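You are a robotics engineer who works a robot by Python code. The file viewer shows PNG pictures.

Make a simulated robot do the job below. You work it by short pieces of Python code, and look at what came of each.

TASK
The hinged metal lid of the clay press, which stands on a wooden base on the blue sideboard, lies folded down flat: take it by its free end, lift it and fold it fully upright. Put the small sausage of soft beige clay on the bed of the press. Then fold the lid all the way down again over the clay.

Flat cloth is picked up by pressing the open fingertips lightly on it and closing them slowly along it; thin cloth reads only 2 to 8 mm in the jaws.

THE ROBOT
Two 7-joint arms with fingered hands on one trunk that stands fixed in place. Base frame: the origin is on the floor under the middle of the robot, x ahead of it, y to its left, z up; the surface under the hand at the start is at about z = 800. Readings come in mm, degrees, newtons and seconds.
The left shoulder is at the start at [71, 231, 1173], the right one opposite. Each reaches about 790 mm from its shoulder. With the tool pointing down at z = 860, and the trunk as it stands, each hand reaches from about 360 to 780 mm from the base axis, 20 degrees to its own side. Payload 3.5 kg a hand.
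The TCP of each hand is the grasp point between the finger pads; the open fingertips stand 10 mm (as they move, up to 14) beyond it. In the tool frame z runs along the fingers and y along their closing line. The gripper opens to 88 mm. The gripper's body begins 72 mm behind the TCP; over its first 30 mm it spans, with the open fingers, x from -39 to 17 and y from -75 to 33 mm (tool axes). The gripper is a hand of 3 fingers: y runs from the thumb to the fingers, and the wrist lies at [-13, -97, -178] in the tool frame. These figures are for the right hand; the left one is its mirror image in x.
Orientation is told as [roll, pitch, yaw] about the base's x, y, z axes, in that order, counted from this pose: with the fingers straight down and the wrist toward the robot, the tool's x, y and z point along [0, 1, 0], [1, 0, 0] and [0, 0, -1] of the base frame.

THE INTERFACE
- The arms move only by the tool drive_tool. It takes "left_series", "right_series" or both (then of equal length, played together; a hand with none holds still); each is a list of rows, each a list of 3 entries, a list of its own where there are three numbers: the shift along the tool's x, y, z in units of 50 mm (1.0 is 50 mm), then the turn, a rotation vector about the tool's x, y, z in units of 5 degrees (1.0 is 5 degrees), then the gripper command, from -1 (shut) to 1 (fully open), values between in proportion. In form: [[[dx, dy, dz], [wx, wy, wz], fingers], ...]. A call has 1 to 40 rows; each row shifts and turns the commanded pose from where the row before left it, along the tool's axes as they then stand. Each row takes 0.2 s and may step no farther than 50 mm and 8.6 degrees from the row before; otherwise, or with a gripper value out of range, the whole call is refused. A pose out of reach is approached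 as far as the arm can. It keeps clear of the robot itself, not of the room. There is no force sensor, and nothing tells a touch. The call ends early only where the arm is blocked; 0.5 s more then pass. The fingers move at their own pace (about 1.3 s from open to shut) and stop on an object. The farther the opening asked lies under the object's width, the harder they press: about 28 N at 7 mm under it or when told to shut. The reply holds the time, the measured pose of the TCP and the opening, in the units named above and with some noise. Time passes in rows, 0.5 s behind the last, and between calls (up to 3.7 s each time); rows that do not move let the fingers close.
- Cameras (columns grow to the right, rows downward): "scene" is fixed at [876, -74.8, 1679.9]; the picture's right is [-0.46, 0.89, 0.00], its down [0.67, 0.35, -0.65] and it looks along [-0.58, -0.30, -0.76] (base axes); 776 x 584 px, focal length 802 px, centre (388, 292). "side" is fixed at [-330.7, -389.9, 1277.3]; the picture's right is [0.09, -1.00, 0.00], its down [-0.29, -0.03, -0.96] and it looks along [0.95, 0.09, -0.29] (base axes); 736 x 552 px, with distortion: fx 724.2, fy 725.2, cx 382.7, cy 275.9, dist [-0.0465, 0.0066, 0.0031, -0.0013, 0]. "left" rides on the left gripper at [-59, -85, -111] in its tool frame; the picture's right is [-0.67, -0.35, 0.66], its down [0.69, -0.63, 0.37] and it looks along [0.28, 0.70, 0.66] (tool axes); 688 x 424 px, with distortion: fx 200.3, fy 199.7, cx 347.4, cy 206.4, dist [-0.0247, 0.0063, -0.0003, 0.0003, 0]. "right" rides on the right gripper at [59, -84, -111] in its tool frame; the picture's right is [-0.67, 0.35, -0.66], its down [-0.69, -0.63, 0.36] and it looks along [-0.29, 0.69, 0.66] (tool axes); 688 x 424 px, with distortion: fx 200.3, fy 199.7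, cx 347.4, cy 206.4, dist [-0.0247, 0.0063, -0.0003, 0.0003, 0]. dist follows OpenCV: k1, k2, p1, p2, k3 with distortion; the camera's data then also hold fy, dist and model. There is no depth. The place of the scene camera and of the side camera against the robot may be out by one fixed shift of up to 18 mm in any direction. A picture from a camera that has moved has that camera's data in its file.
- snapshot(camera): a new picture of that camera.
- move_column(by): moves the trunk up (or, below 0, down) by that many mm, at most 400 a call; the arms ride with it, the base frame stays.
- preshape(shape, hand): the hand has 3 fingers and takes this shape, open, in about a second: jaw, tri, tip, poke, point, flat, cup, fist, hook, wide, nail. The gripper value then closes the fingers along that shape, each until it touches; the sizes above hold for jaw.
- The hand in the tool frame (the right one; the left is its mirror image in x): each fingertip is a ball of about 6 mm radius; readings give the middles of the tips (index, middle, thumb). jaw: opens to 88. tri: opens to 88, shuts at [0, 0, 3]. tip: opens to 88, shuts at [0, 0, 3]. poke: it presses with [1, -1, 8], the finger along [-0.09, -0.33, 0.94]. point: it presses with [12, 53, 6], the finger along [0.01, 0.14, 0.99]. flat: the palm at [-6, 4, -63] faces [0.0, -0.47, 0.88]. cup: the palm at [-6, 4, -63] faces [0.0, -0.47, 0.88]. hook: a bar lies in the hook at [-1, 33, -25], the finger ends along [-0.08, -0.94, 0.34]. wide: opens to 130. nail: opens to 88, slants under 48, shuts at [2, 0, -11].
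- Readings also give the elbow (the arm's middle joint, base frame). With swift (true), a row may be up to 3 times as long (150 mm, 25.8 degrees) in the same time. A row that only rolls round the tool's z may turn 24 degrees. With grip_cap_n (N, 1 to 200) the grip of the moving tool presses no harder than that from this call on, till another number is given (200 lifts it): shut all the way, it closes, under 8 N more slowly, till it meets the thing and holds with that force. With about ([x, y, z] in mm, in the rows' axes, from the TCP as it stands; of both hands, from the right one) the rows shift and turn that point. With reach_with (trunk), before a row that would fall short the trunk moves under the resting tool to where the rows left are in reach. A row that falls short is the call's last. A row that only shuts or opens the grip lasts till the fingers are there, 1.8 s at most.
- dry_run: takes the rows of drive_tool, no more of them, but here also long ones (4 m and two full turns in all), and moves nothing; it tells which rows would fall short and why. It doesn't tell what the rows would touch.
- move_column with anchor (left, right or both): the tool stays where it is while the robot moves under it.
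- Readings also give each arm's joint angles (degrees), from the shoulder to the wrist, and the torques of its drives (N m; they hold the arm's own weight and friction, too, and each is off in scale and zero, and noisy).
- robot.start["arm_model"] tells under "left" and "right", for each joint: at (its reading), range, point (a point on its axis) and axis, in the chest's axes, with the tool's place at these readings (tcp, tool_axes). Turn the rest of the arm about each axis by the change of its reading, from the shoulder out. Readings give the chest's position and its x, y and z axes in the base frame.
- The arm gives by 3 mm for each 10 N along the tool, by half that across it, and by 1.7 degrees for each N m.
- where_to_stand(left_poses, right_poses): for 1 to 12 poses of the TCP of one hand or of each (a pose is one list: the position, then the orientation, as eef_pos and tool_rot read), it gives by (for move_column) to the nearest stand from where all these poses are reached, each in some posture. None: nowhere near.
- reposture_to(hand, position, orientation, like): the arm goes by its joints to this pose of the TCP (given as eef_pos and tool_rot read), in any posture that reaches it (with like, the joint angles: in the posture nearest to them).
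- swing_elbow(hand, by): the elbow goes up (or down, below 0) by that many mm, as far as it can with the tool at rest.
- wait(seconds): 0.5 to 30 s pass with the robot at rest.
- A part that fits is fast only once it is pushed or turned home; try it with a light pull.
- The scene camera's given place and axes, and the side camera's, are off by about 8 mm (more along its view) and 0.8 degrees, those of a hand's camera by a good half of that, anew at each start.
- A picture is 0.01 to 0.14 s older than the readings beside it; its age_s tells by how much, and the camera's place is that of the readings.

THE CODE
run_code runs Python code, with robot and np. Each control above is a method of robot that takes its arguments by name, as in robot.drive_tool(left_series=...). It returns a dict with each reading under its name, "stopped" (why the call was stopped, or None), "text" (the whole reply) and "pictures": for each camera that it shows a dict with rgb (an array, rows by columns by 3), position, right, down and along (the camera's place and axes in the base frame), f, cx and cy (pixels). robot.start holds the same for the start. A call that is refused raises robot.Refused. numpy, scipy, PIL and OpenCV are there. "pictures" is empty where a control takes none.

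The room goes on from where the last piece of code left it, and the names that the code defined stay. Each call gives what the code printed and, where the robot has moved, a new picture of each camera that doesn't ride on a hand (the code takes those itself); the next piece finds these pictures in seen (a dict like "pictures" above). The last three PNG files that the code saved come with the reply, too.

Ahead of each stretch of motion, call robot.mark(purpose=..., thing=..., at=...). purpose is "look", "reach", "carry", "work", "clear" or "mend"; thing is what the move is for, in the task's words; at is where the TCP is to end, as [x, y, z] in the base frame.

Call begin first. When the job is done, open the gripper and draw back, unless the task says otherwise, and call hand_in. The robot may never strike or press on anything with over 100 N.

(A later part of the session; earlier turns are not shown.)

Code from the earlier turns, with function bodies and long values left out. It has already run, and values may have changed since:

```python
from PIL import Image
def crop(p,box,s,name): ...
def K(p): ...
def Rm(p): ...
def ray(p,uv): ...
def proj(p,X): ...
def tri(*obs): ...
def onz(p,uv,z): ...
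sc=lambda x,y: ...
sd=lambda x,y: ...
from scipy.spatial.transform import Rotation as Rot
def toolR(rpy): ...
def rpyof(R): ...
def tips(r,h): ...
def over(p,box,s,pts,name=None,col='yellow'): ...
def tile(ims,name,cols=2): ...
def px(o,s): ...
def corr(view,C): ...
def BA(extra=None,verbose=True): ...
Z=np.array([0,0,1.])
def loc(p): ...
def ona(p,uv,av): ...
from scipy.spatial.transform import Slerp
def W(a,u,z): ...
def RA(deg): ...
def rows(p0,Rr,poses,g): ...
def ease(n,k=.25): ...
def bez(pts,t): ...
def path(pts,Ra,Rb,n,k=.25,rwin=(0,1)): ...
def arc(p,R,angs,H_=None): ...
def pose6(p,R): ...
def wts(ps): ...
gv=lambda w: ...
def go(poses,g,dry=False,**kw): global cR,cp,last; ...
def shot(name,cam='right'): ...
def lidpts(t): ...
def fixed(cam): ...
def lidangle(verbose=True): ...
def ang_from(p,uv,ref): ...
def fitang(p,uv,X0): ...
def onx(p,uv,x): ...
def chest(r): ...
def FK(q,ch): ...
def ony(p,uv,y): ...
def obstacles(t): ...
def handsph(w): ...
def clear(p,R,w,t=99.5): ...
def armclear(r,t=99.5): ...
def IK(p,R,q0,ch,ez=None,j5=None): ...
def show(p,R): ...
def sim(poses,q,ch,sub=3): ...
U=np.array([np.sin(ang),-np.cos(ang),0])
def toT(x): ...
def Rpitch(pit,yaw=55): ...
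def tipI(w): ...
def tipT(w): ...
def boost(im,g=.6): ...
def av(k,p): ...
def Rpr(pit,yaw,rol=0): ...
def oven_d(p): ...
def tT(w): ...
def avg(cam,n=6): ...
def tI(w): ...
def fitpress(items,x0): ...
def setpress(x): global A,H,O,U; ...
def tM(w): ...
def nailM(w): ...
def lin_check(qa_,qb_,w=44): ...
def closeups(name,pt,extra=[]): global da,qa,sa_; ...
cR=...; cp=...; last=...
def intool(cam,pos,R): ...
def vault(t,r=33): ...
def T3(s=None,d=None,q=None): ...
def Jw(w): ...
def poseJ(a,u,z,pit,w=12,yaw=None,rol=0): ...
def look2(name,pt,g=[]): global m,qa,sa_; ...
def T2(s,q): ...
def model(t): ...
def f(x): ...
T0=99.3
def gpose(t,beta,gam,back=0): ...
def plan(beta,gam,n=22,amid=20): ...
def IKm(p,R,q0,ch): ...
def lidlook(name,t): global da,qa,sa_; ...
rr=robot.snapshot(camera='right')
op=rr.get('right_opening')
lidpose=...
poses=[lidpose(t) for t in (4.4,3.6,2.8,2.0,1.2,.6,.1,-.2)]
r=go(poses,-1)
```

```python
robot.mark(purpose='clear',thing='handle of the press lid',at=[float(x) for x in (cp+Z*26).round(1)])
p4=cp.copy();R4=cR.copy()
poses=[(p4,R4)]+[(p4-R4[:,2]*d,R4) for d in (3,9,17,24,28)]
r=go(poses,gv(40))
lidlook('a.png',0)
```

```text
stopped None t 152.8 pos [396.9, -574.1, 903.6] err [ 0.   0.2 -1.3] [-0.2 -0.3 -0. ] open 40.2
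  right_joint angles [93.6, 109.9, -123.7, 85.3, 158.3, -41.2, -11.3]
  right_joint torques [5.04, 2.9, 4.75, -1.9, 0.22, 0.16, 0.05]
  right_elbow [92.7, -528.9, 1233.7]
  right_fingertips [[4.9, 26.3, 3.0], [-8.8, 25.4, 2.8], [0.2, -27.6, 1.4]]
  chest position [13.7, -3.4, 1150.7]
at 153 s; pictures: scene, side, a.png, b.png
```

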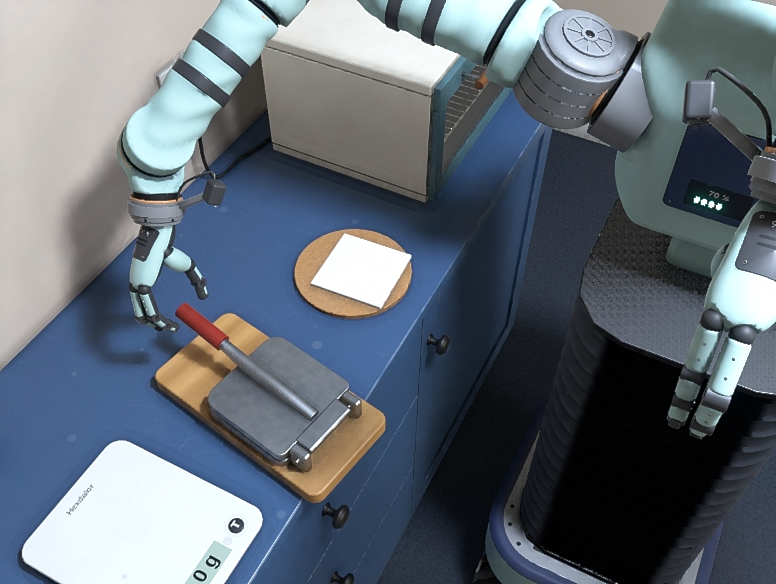

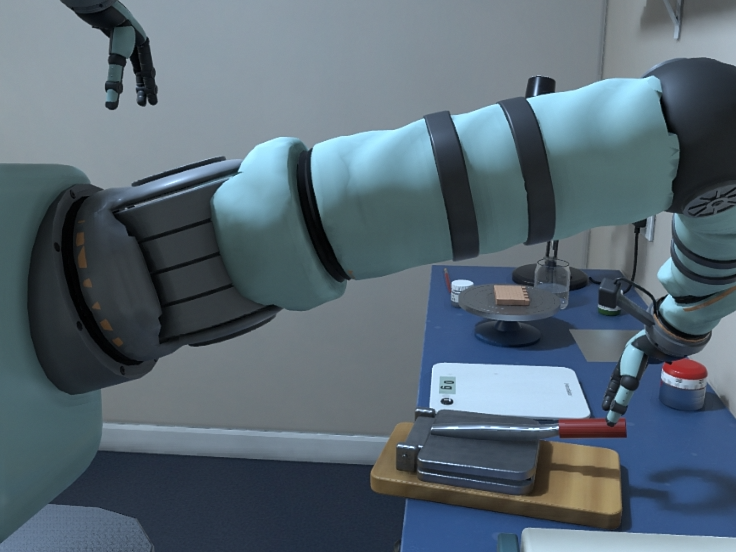

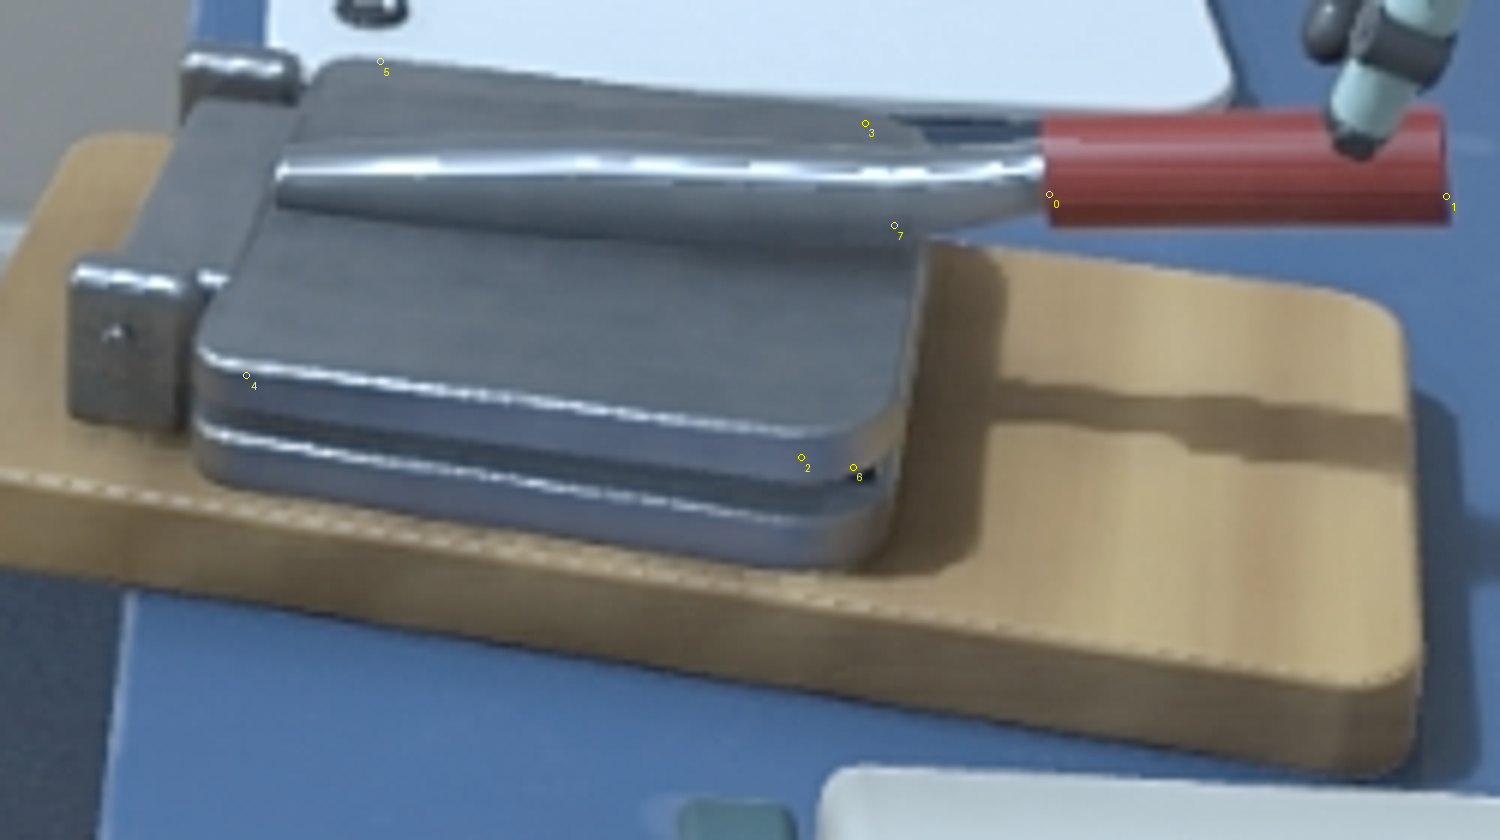

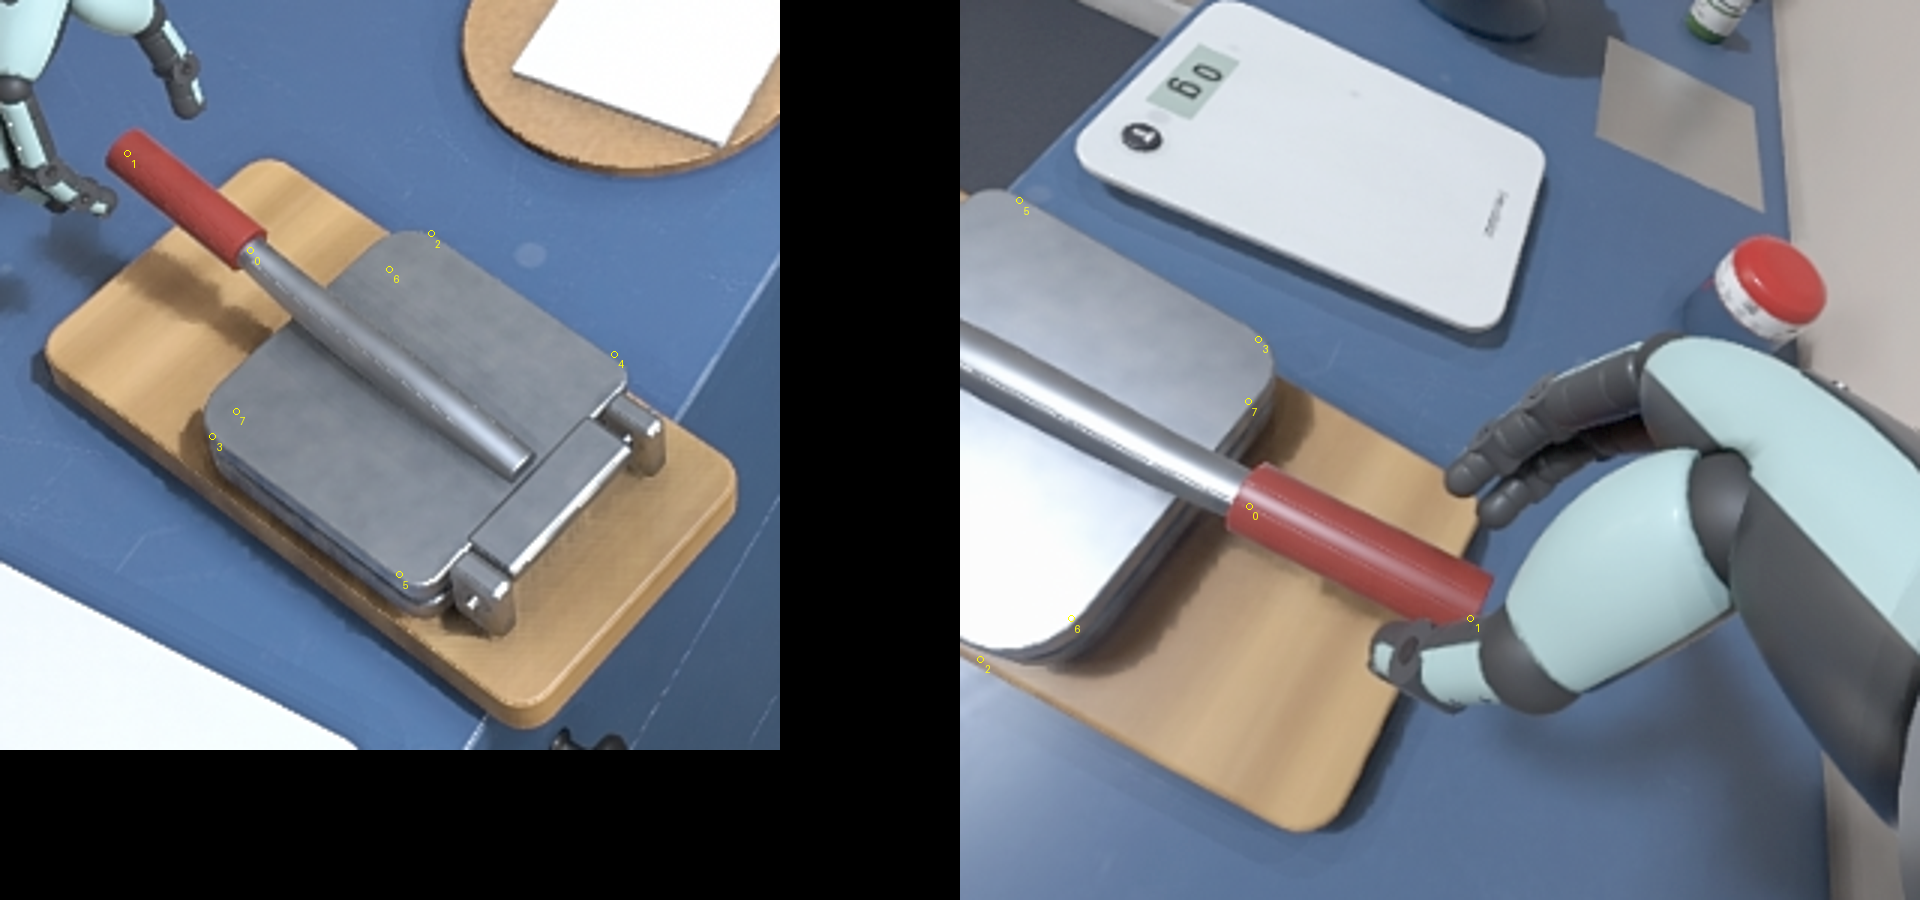

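```python
Rp=gpose(0,4,4)[1]
sl=Slerp([0,1],Rot.from_matrix([cR,Rp]))
a0,u0,z0=loc(cp)
poses=[(W(a0+(.5-a0)*s,u0+(214-u0)*s,z),sl(s).as_matrix()) for s,z in [(.1,907),(.3,910),(.55,911),(.8,910.5),(.95,909),(1,906.5)]]
poses+=[(W(.5,214.3+(903-z)*.1,z),Rp) for z in (903.5,900.5,897.5,895,892.5,891)]
d=go(poses,-1,dry=True)
if 'every row is in reach' in d['text']:
    robot.mark(purpose='work',thing='lid of the press, pressed all the way down over the clay',at=[float(x) for x in poses[-1][0].round(1)])
    r=go(poses,-1)
    print([loc(t).round(1) for t in tips(last,'right')])
    lidlook('a.png',0)
```

```text
every row is in reach
right fingertips at the last pose, as now bent (base frame): [[418.0, -565.0, 886.0], [416.0, -579.0, 885.0], [366.0, -560.0, 891.0]]
stopped None t 155.7 pos [393.8, -564.1, 896.3] err [0.4 1.3 5.3] [-0.  -0.4 -0.2] open 0.5
  right_joint angles [90.0, 115.1, -117.7, 101.5, 108.7, -24.3, 15.6]
  right_joint torques [-1.3, 2.48, -1.25, 0.15, -0.29, -1.45, -0.14]
  right_elbow [69.4, -528.7, 1239.9]
  right_fingertips [[5.8, -0.3, 2.6], [-9.9, -2.6, 0.7], [-0.7, 2.0, -0.3]]
  chest position [14.2, -0.3, 1150.1]
[array([3.000e-01, 2.081e+02, 8.941e+02]), array([ -2.1, 223.9, 895.1]), array([  2.7, 214.8, 896.4])]
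at 156 s; pictures: scene, side, a.png, b.png
```

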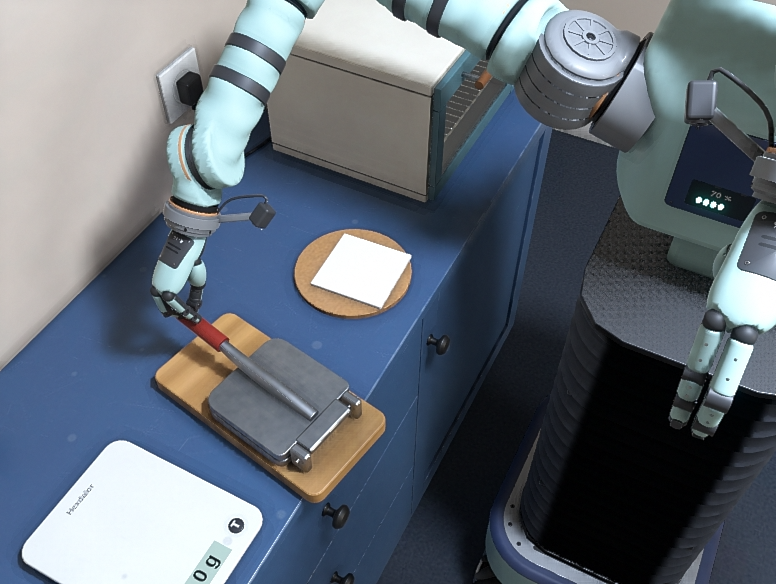

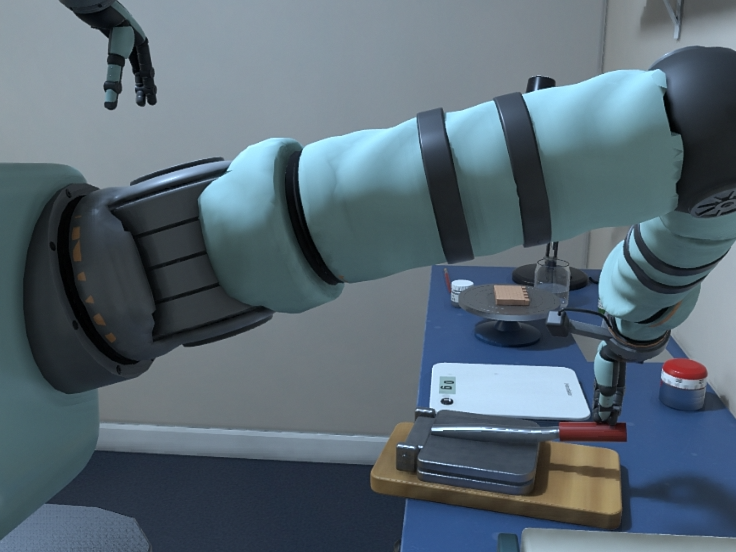

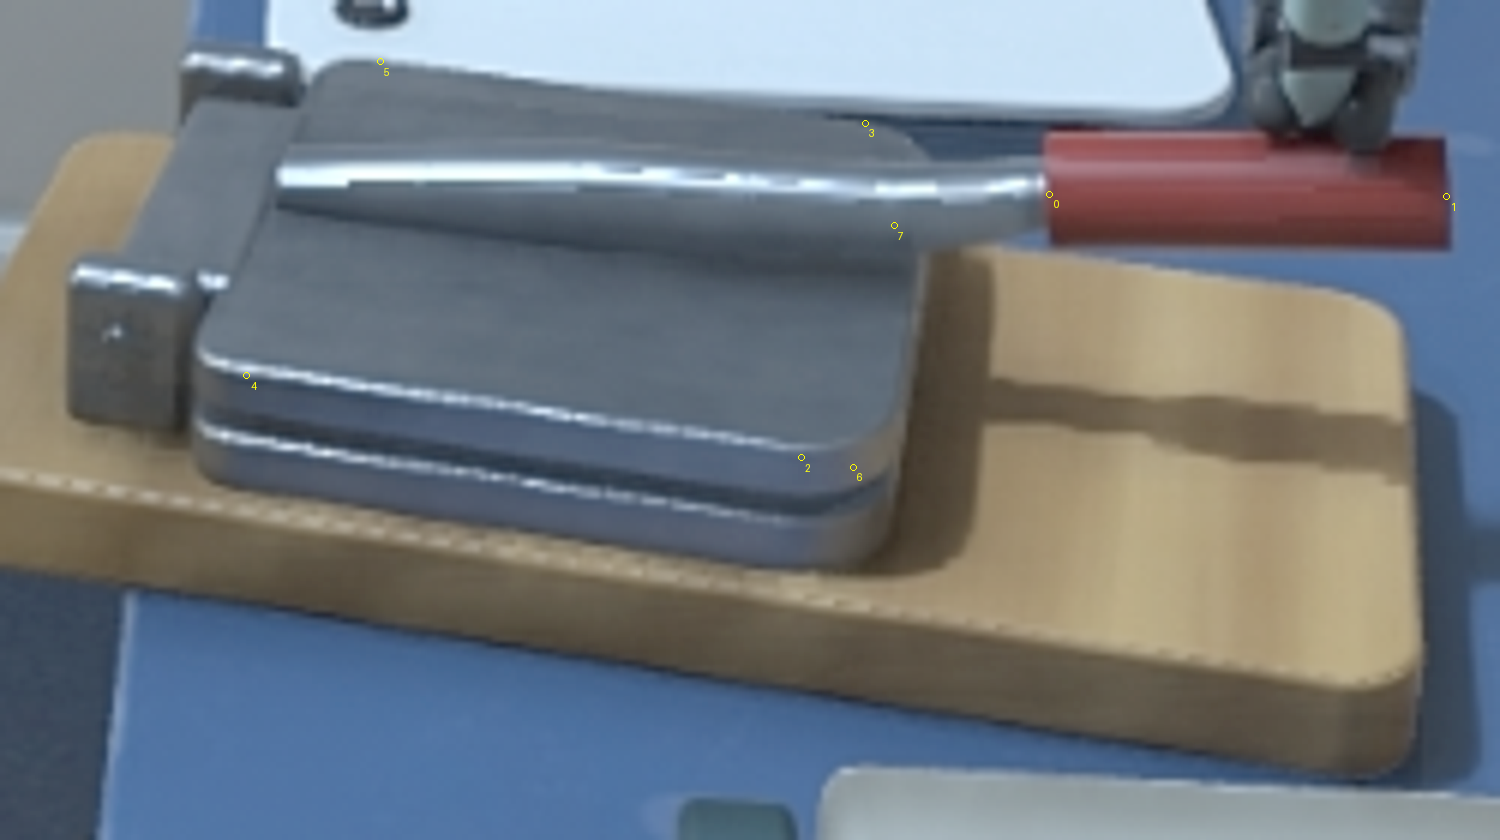

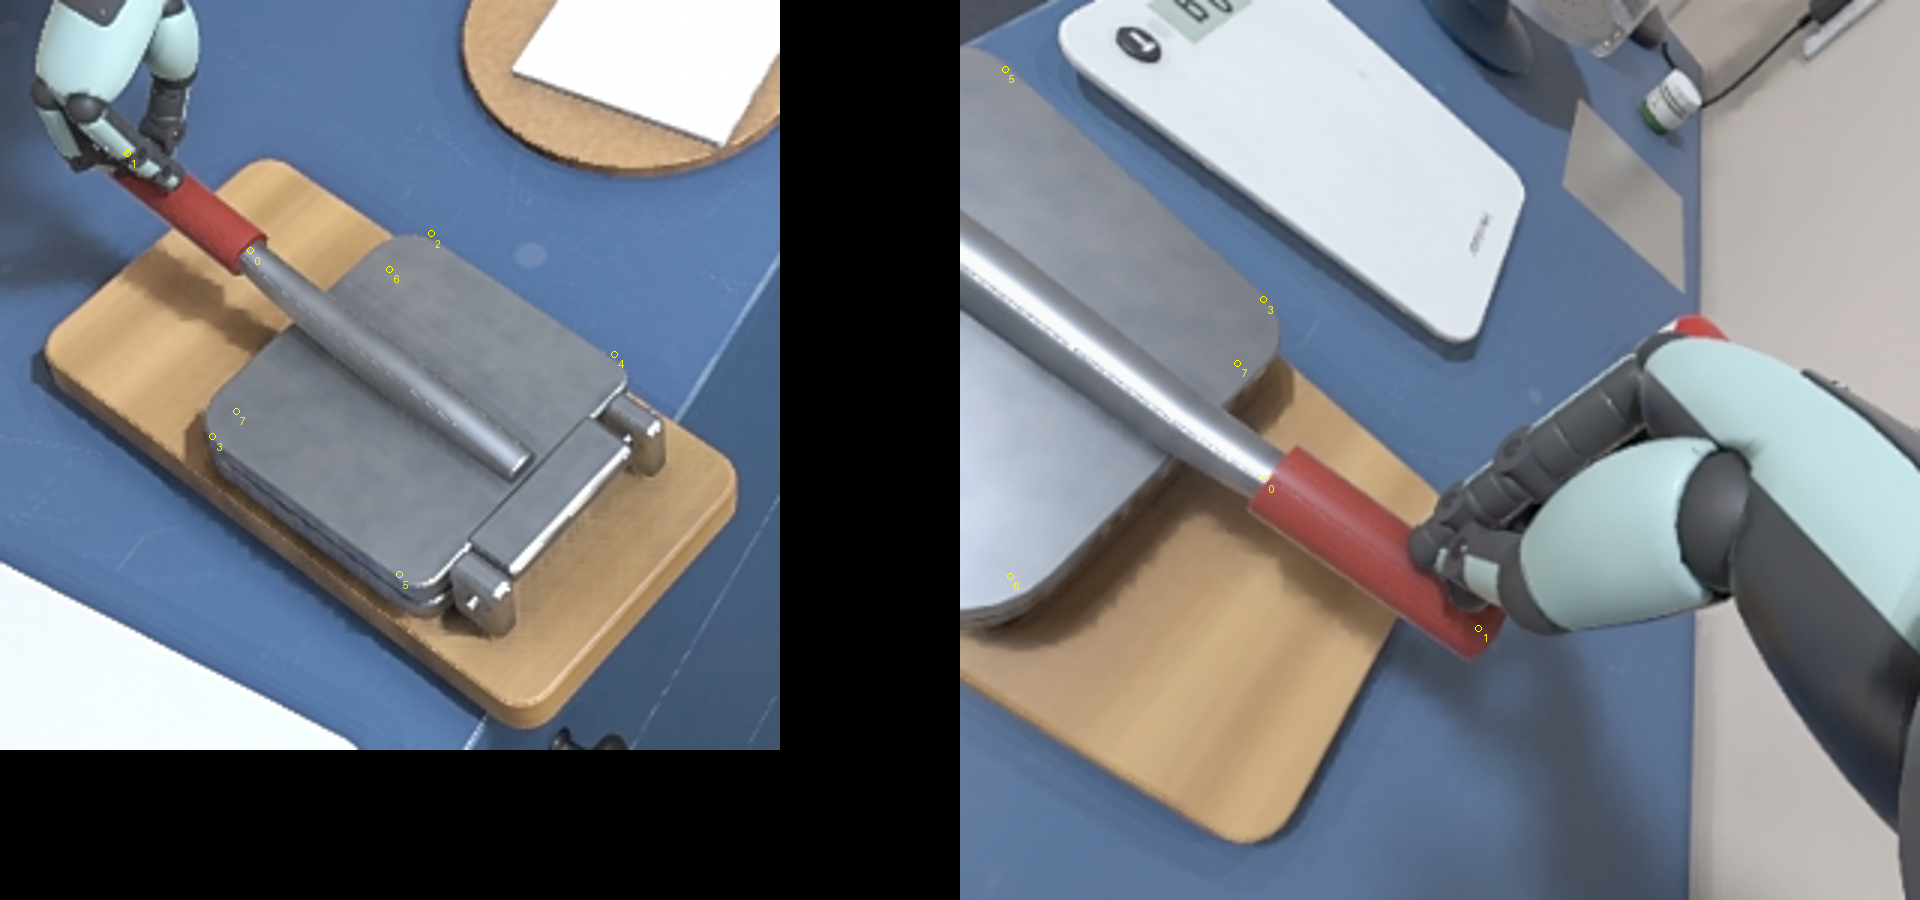

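```python
p5=cp.copy()
hs=[5,14,28,46,66,86,104,117,124]
poses=[(p5+Z*h-U*h*.15,cR) for h in hs]
robot.mark(purpose='clear',thing='lid of the press',at=[float(x) for x in poses[-1][0].round(1)])
r=go(poses,[-1,-1,-1]+[1]*6)
lidlook('a.png',0)
st=robot.start['pictures']
fin={c:robot.snapshot(camera=c)['pictures'][c] for c in('scene','side')}
tile([Image.fromarray(st['scene']['rgb']),Image.fromarray(fin['scene']['rgb']),Image.fromarray(st['side']['rgb']),Image.fromarray(fin['side']['rgb'])],'c.png')
```

```text
stopped None t 157.9 pos [393.9, -546.4, 1014.9] err [-2.8  0.7 -0.1] [ 0.1  0.  -0.1] open 87.6
  right_joint angles [94.4, 124.4, -98.7, 107.0, 115.6, -52.7, 26.7]
  right_joint torques [3.58, 1.29, 5.91, -1.9, 0.05, 0.3, 0.02]
  right_elbow [24.6, -519.8, 1247.9]
  right_fingertips [[5.3, 48.9, 2.0], [-9.3, 50.2, 2.1], [0.4, -49.9, 0.9]]
  chest position [13.9, -2.1, 1150.0]
at 158 s; pictures: scene, side, a.png, b.png, c.png
```

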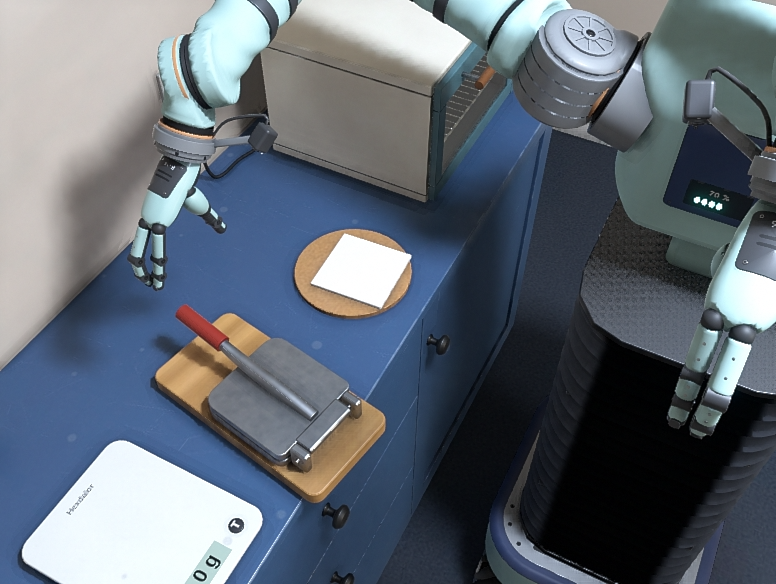

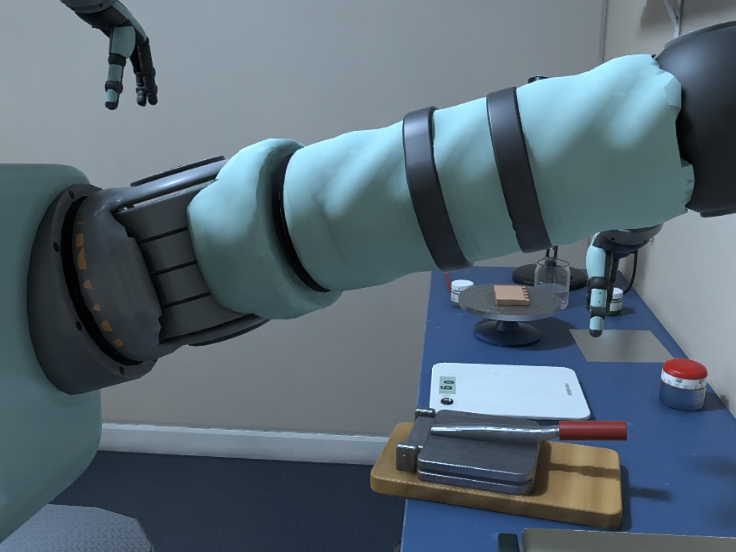

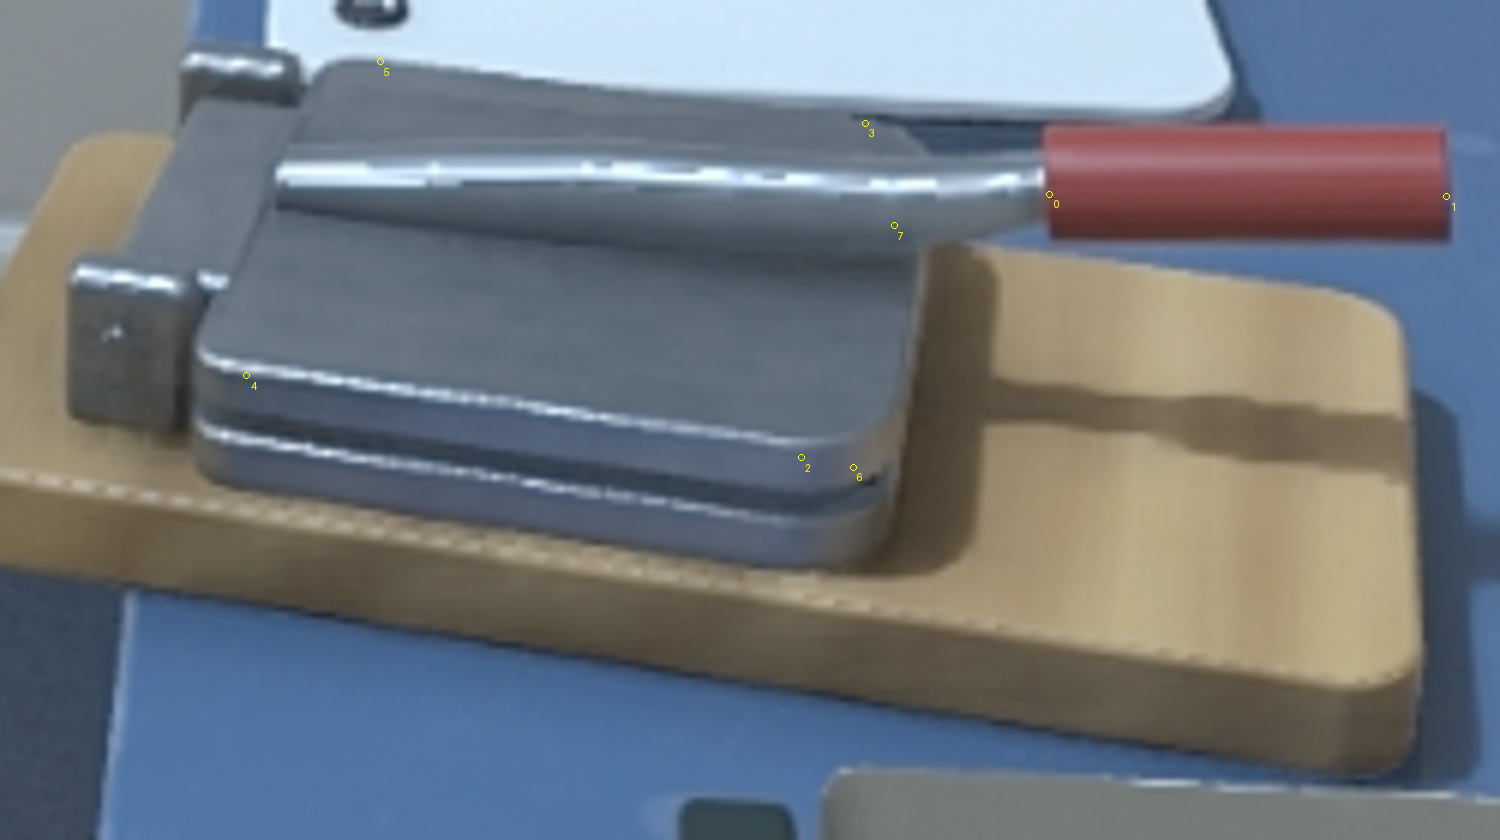

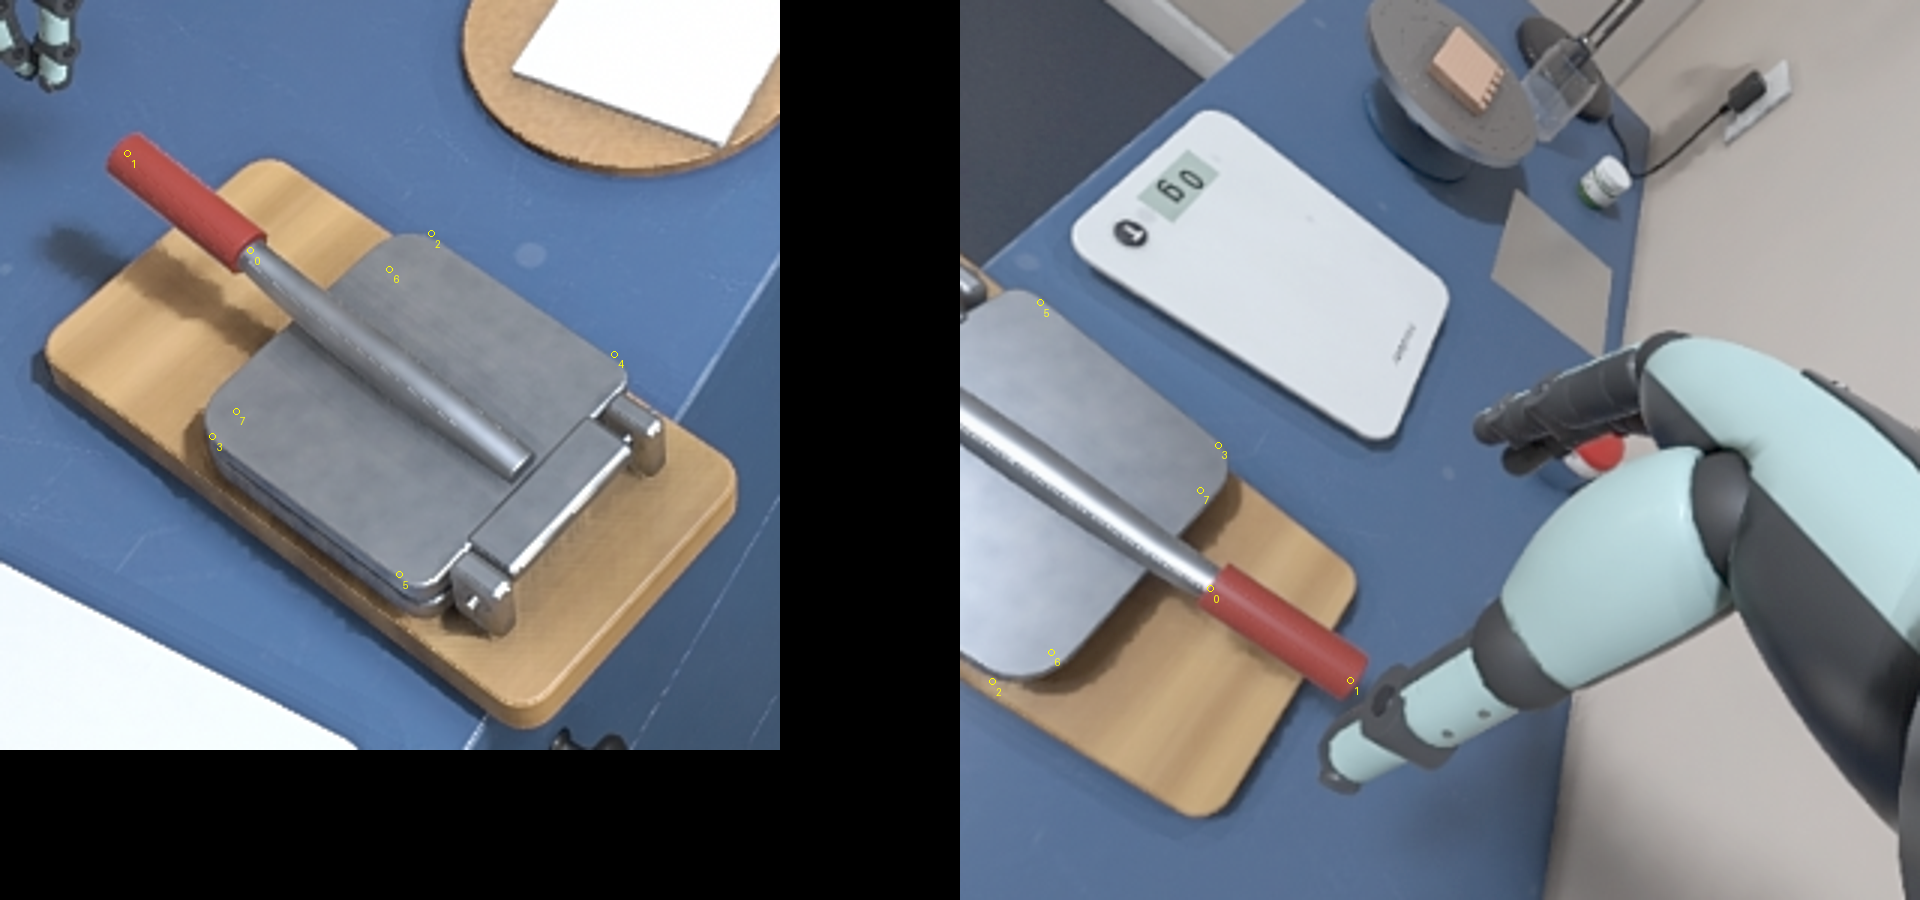

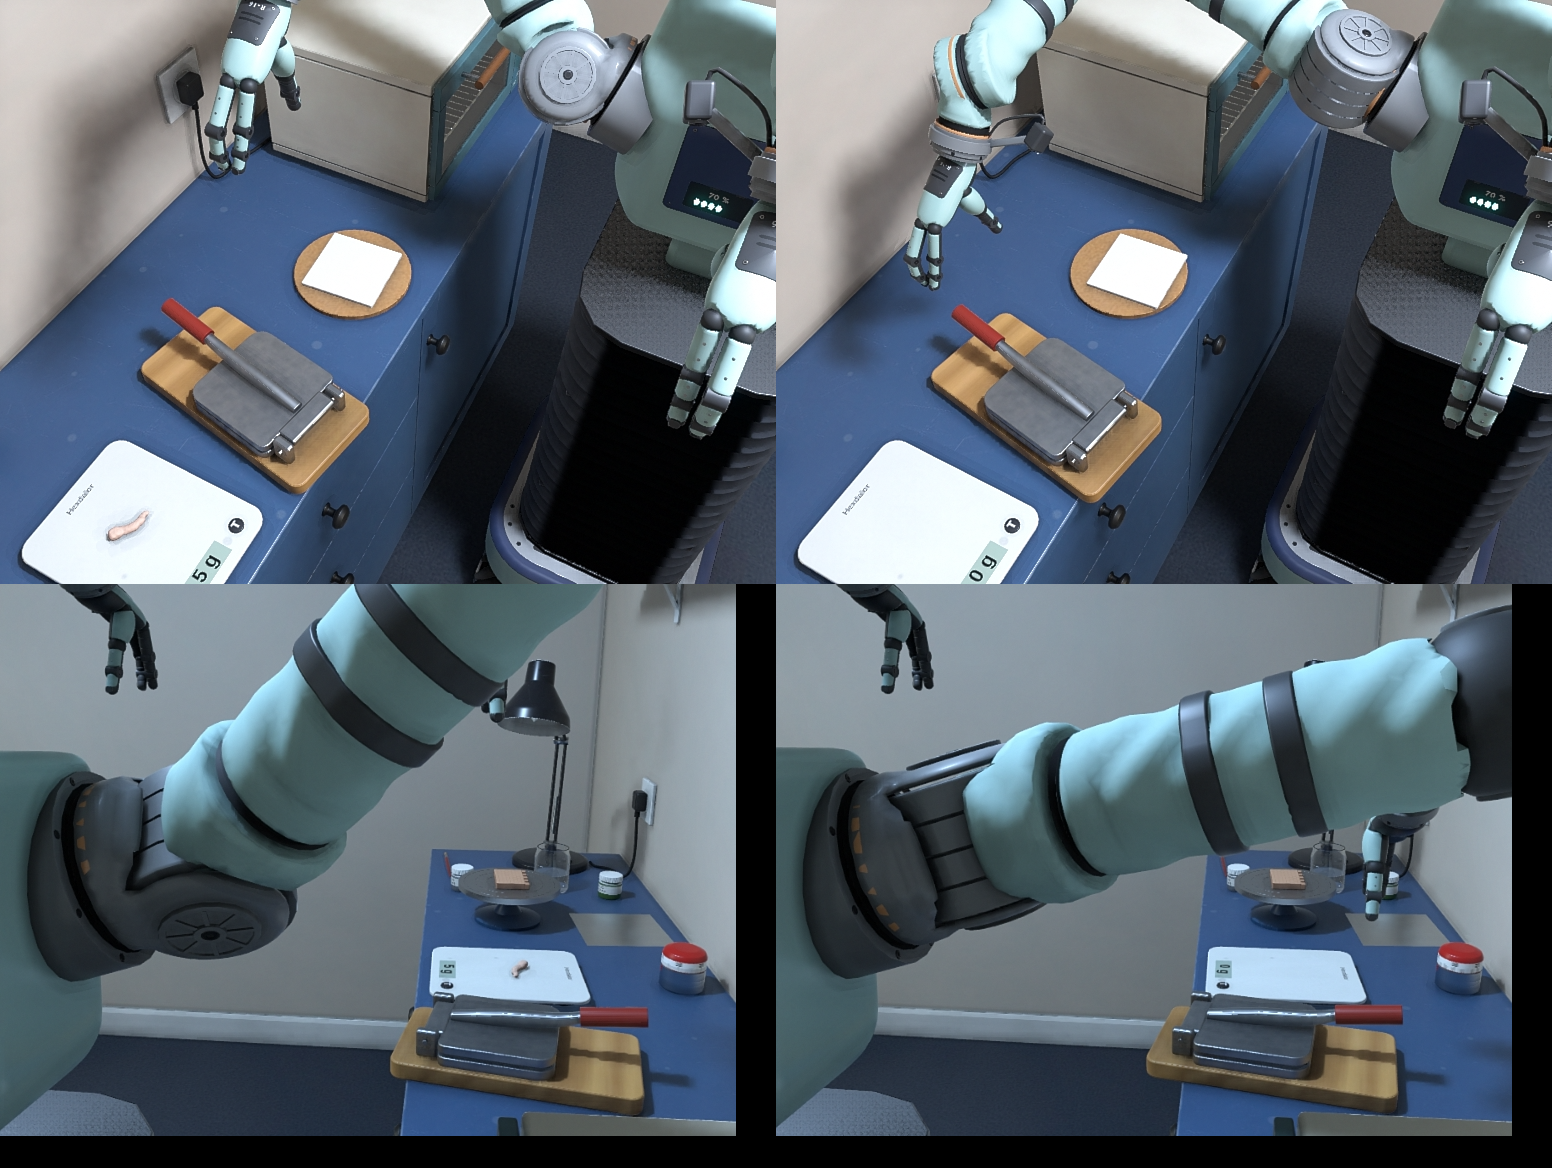

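Request:
hand_in()

```text
Handed in.
```

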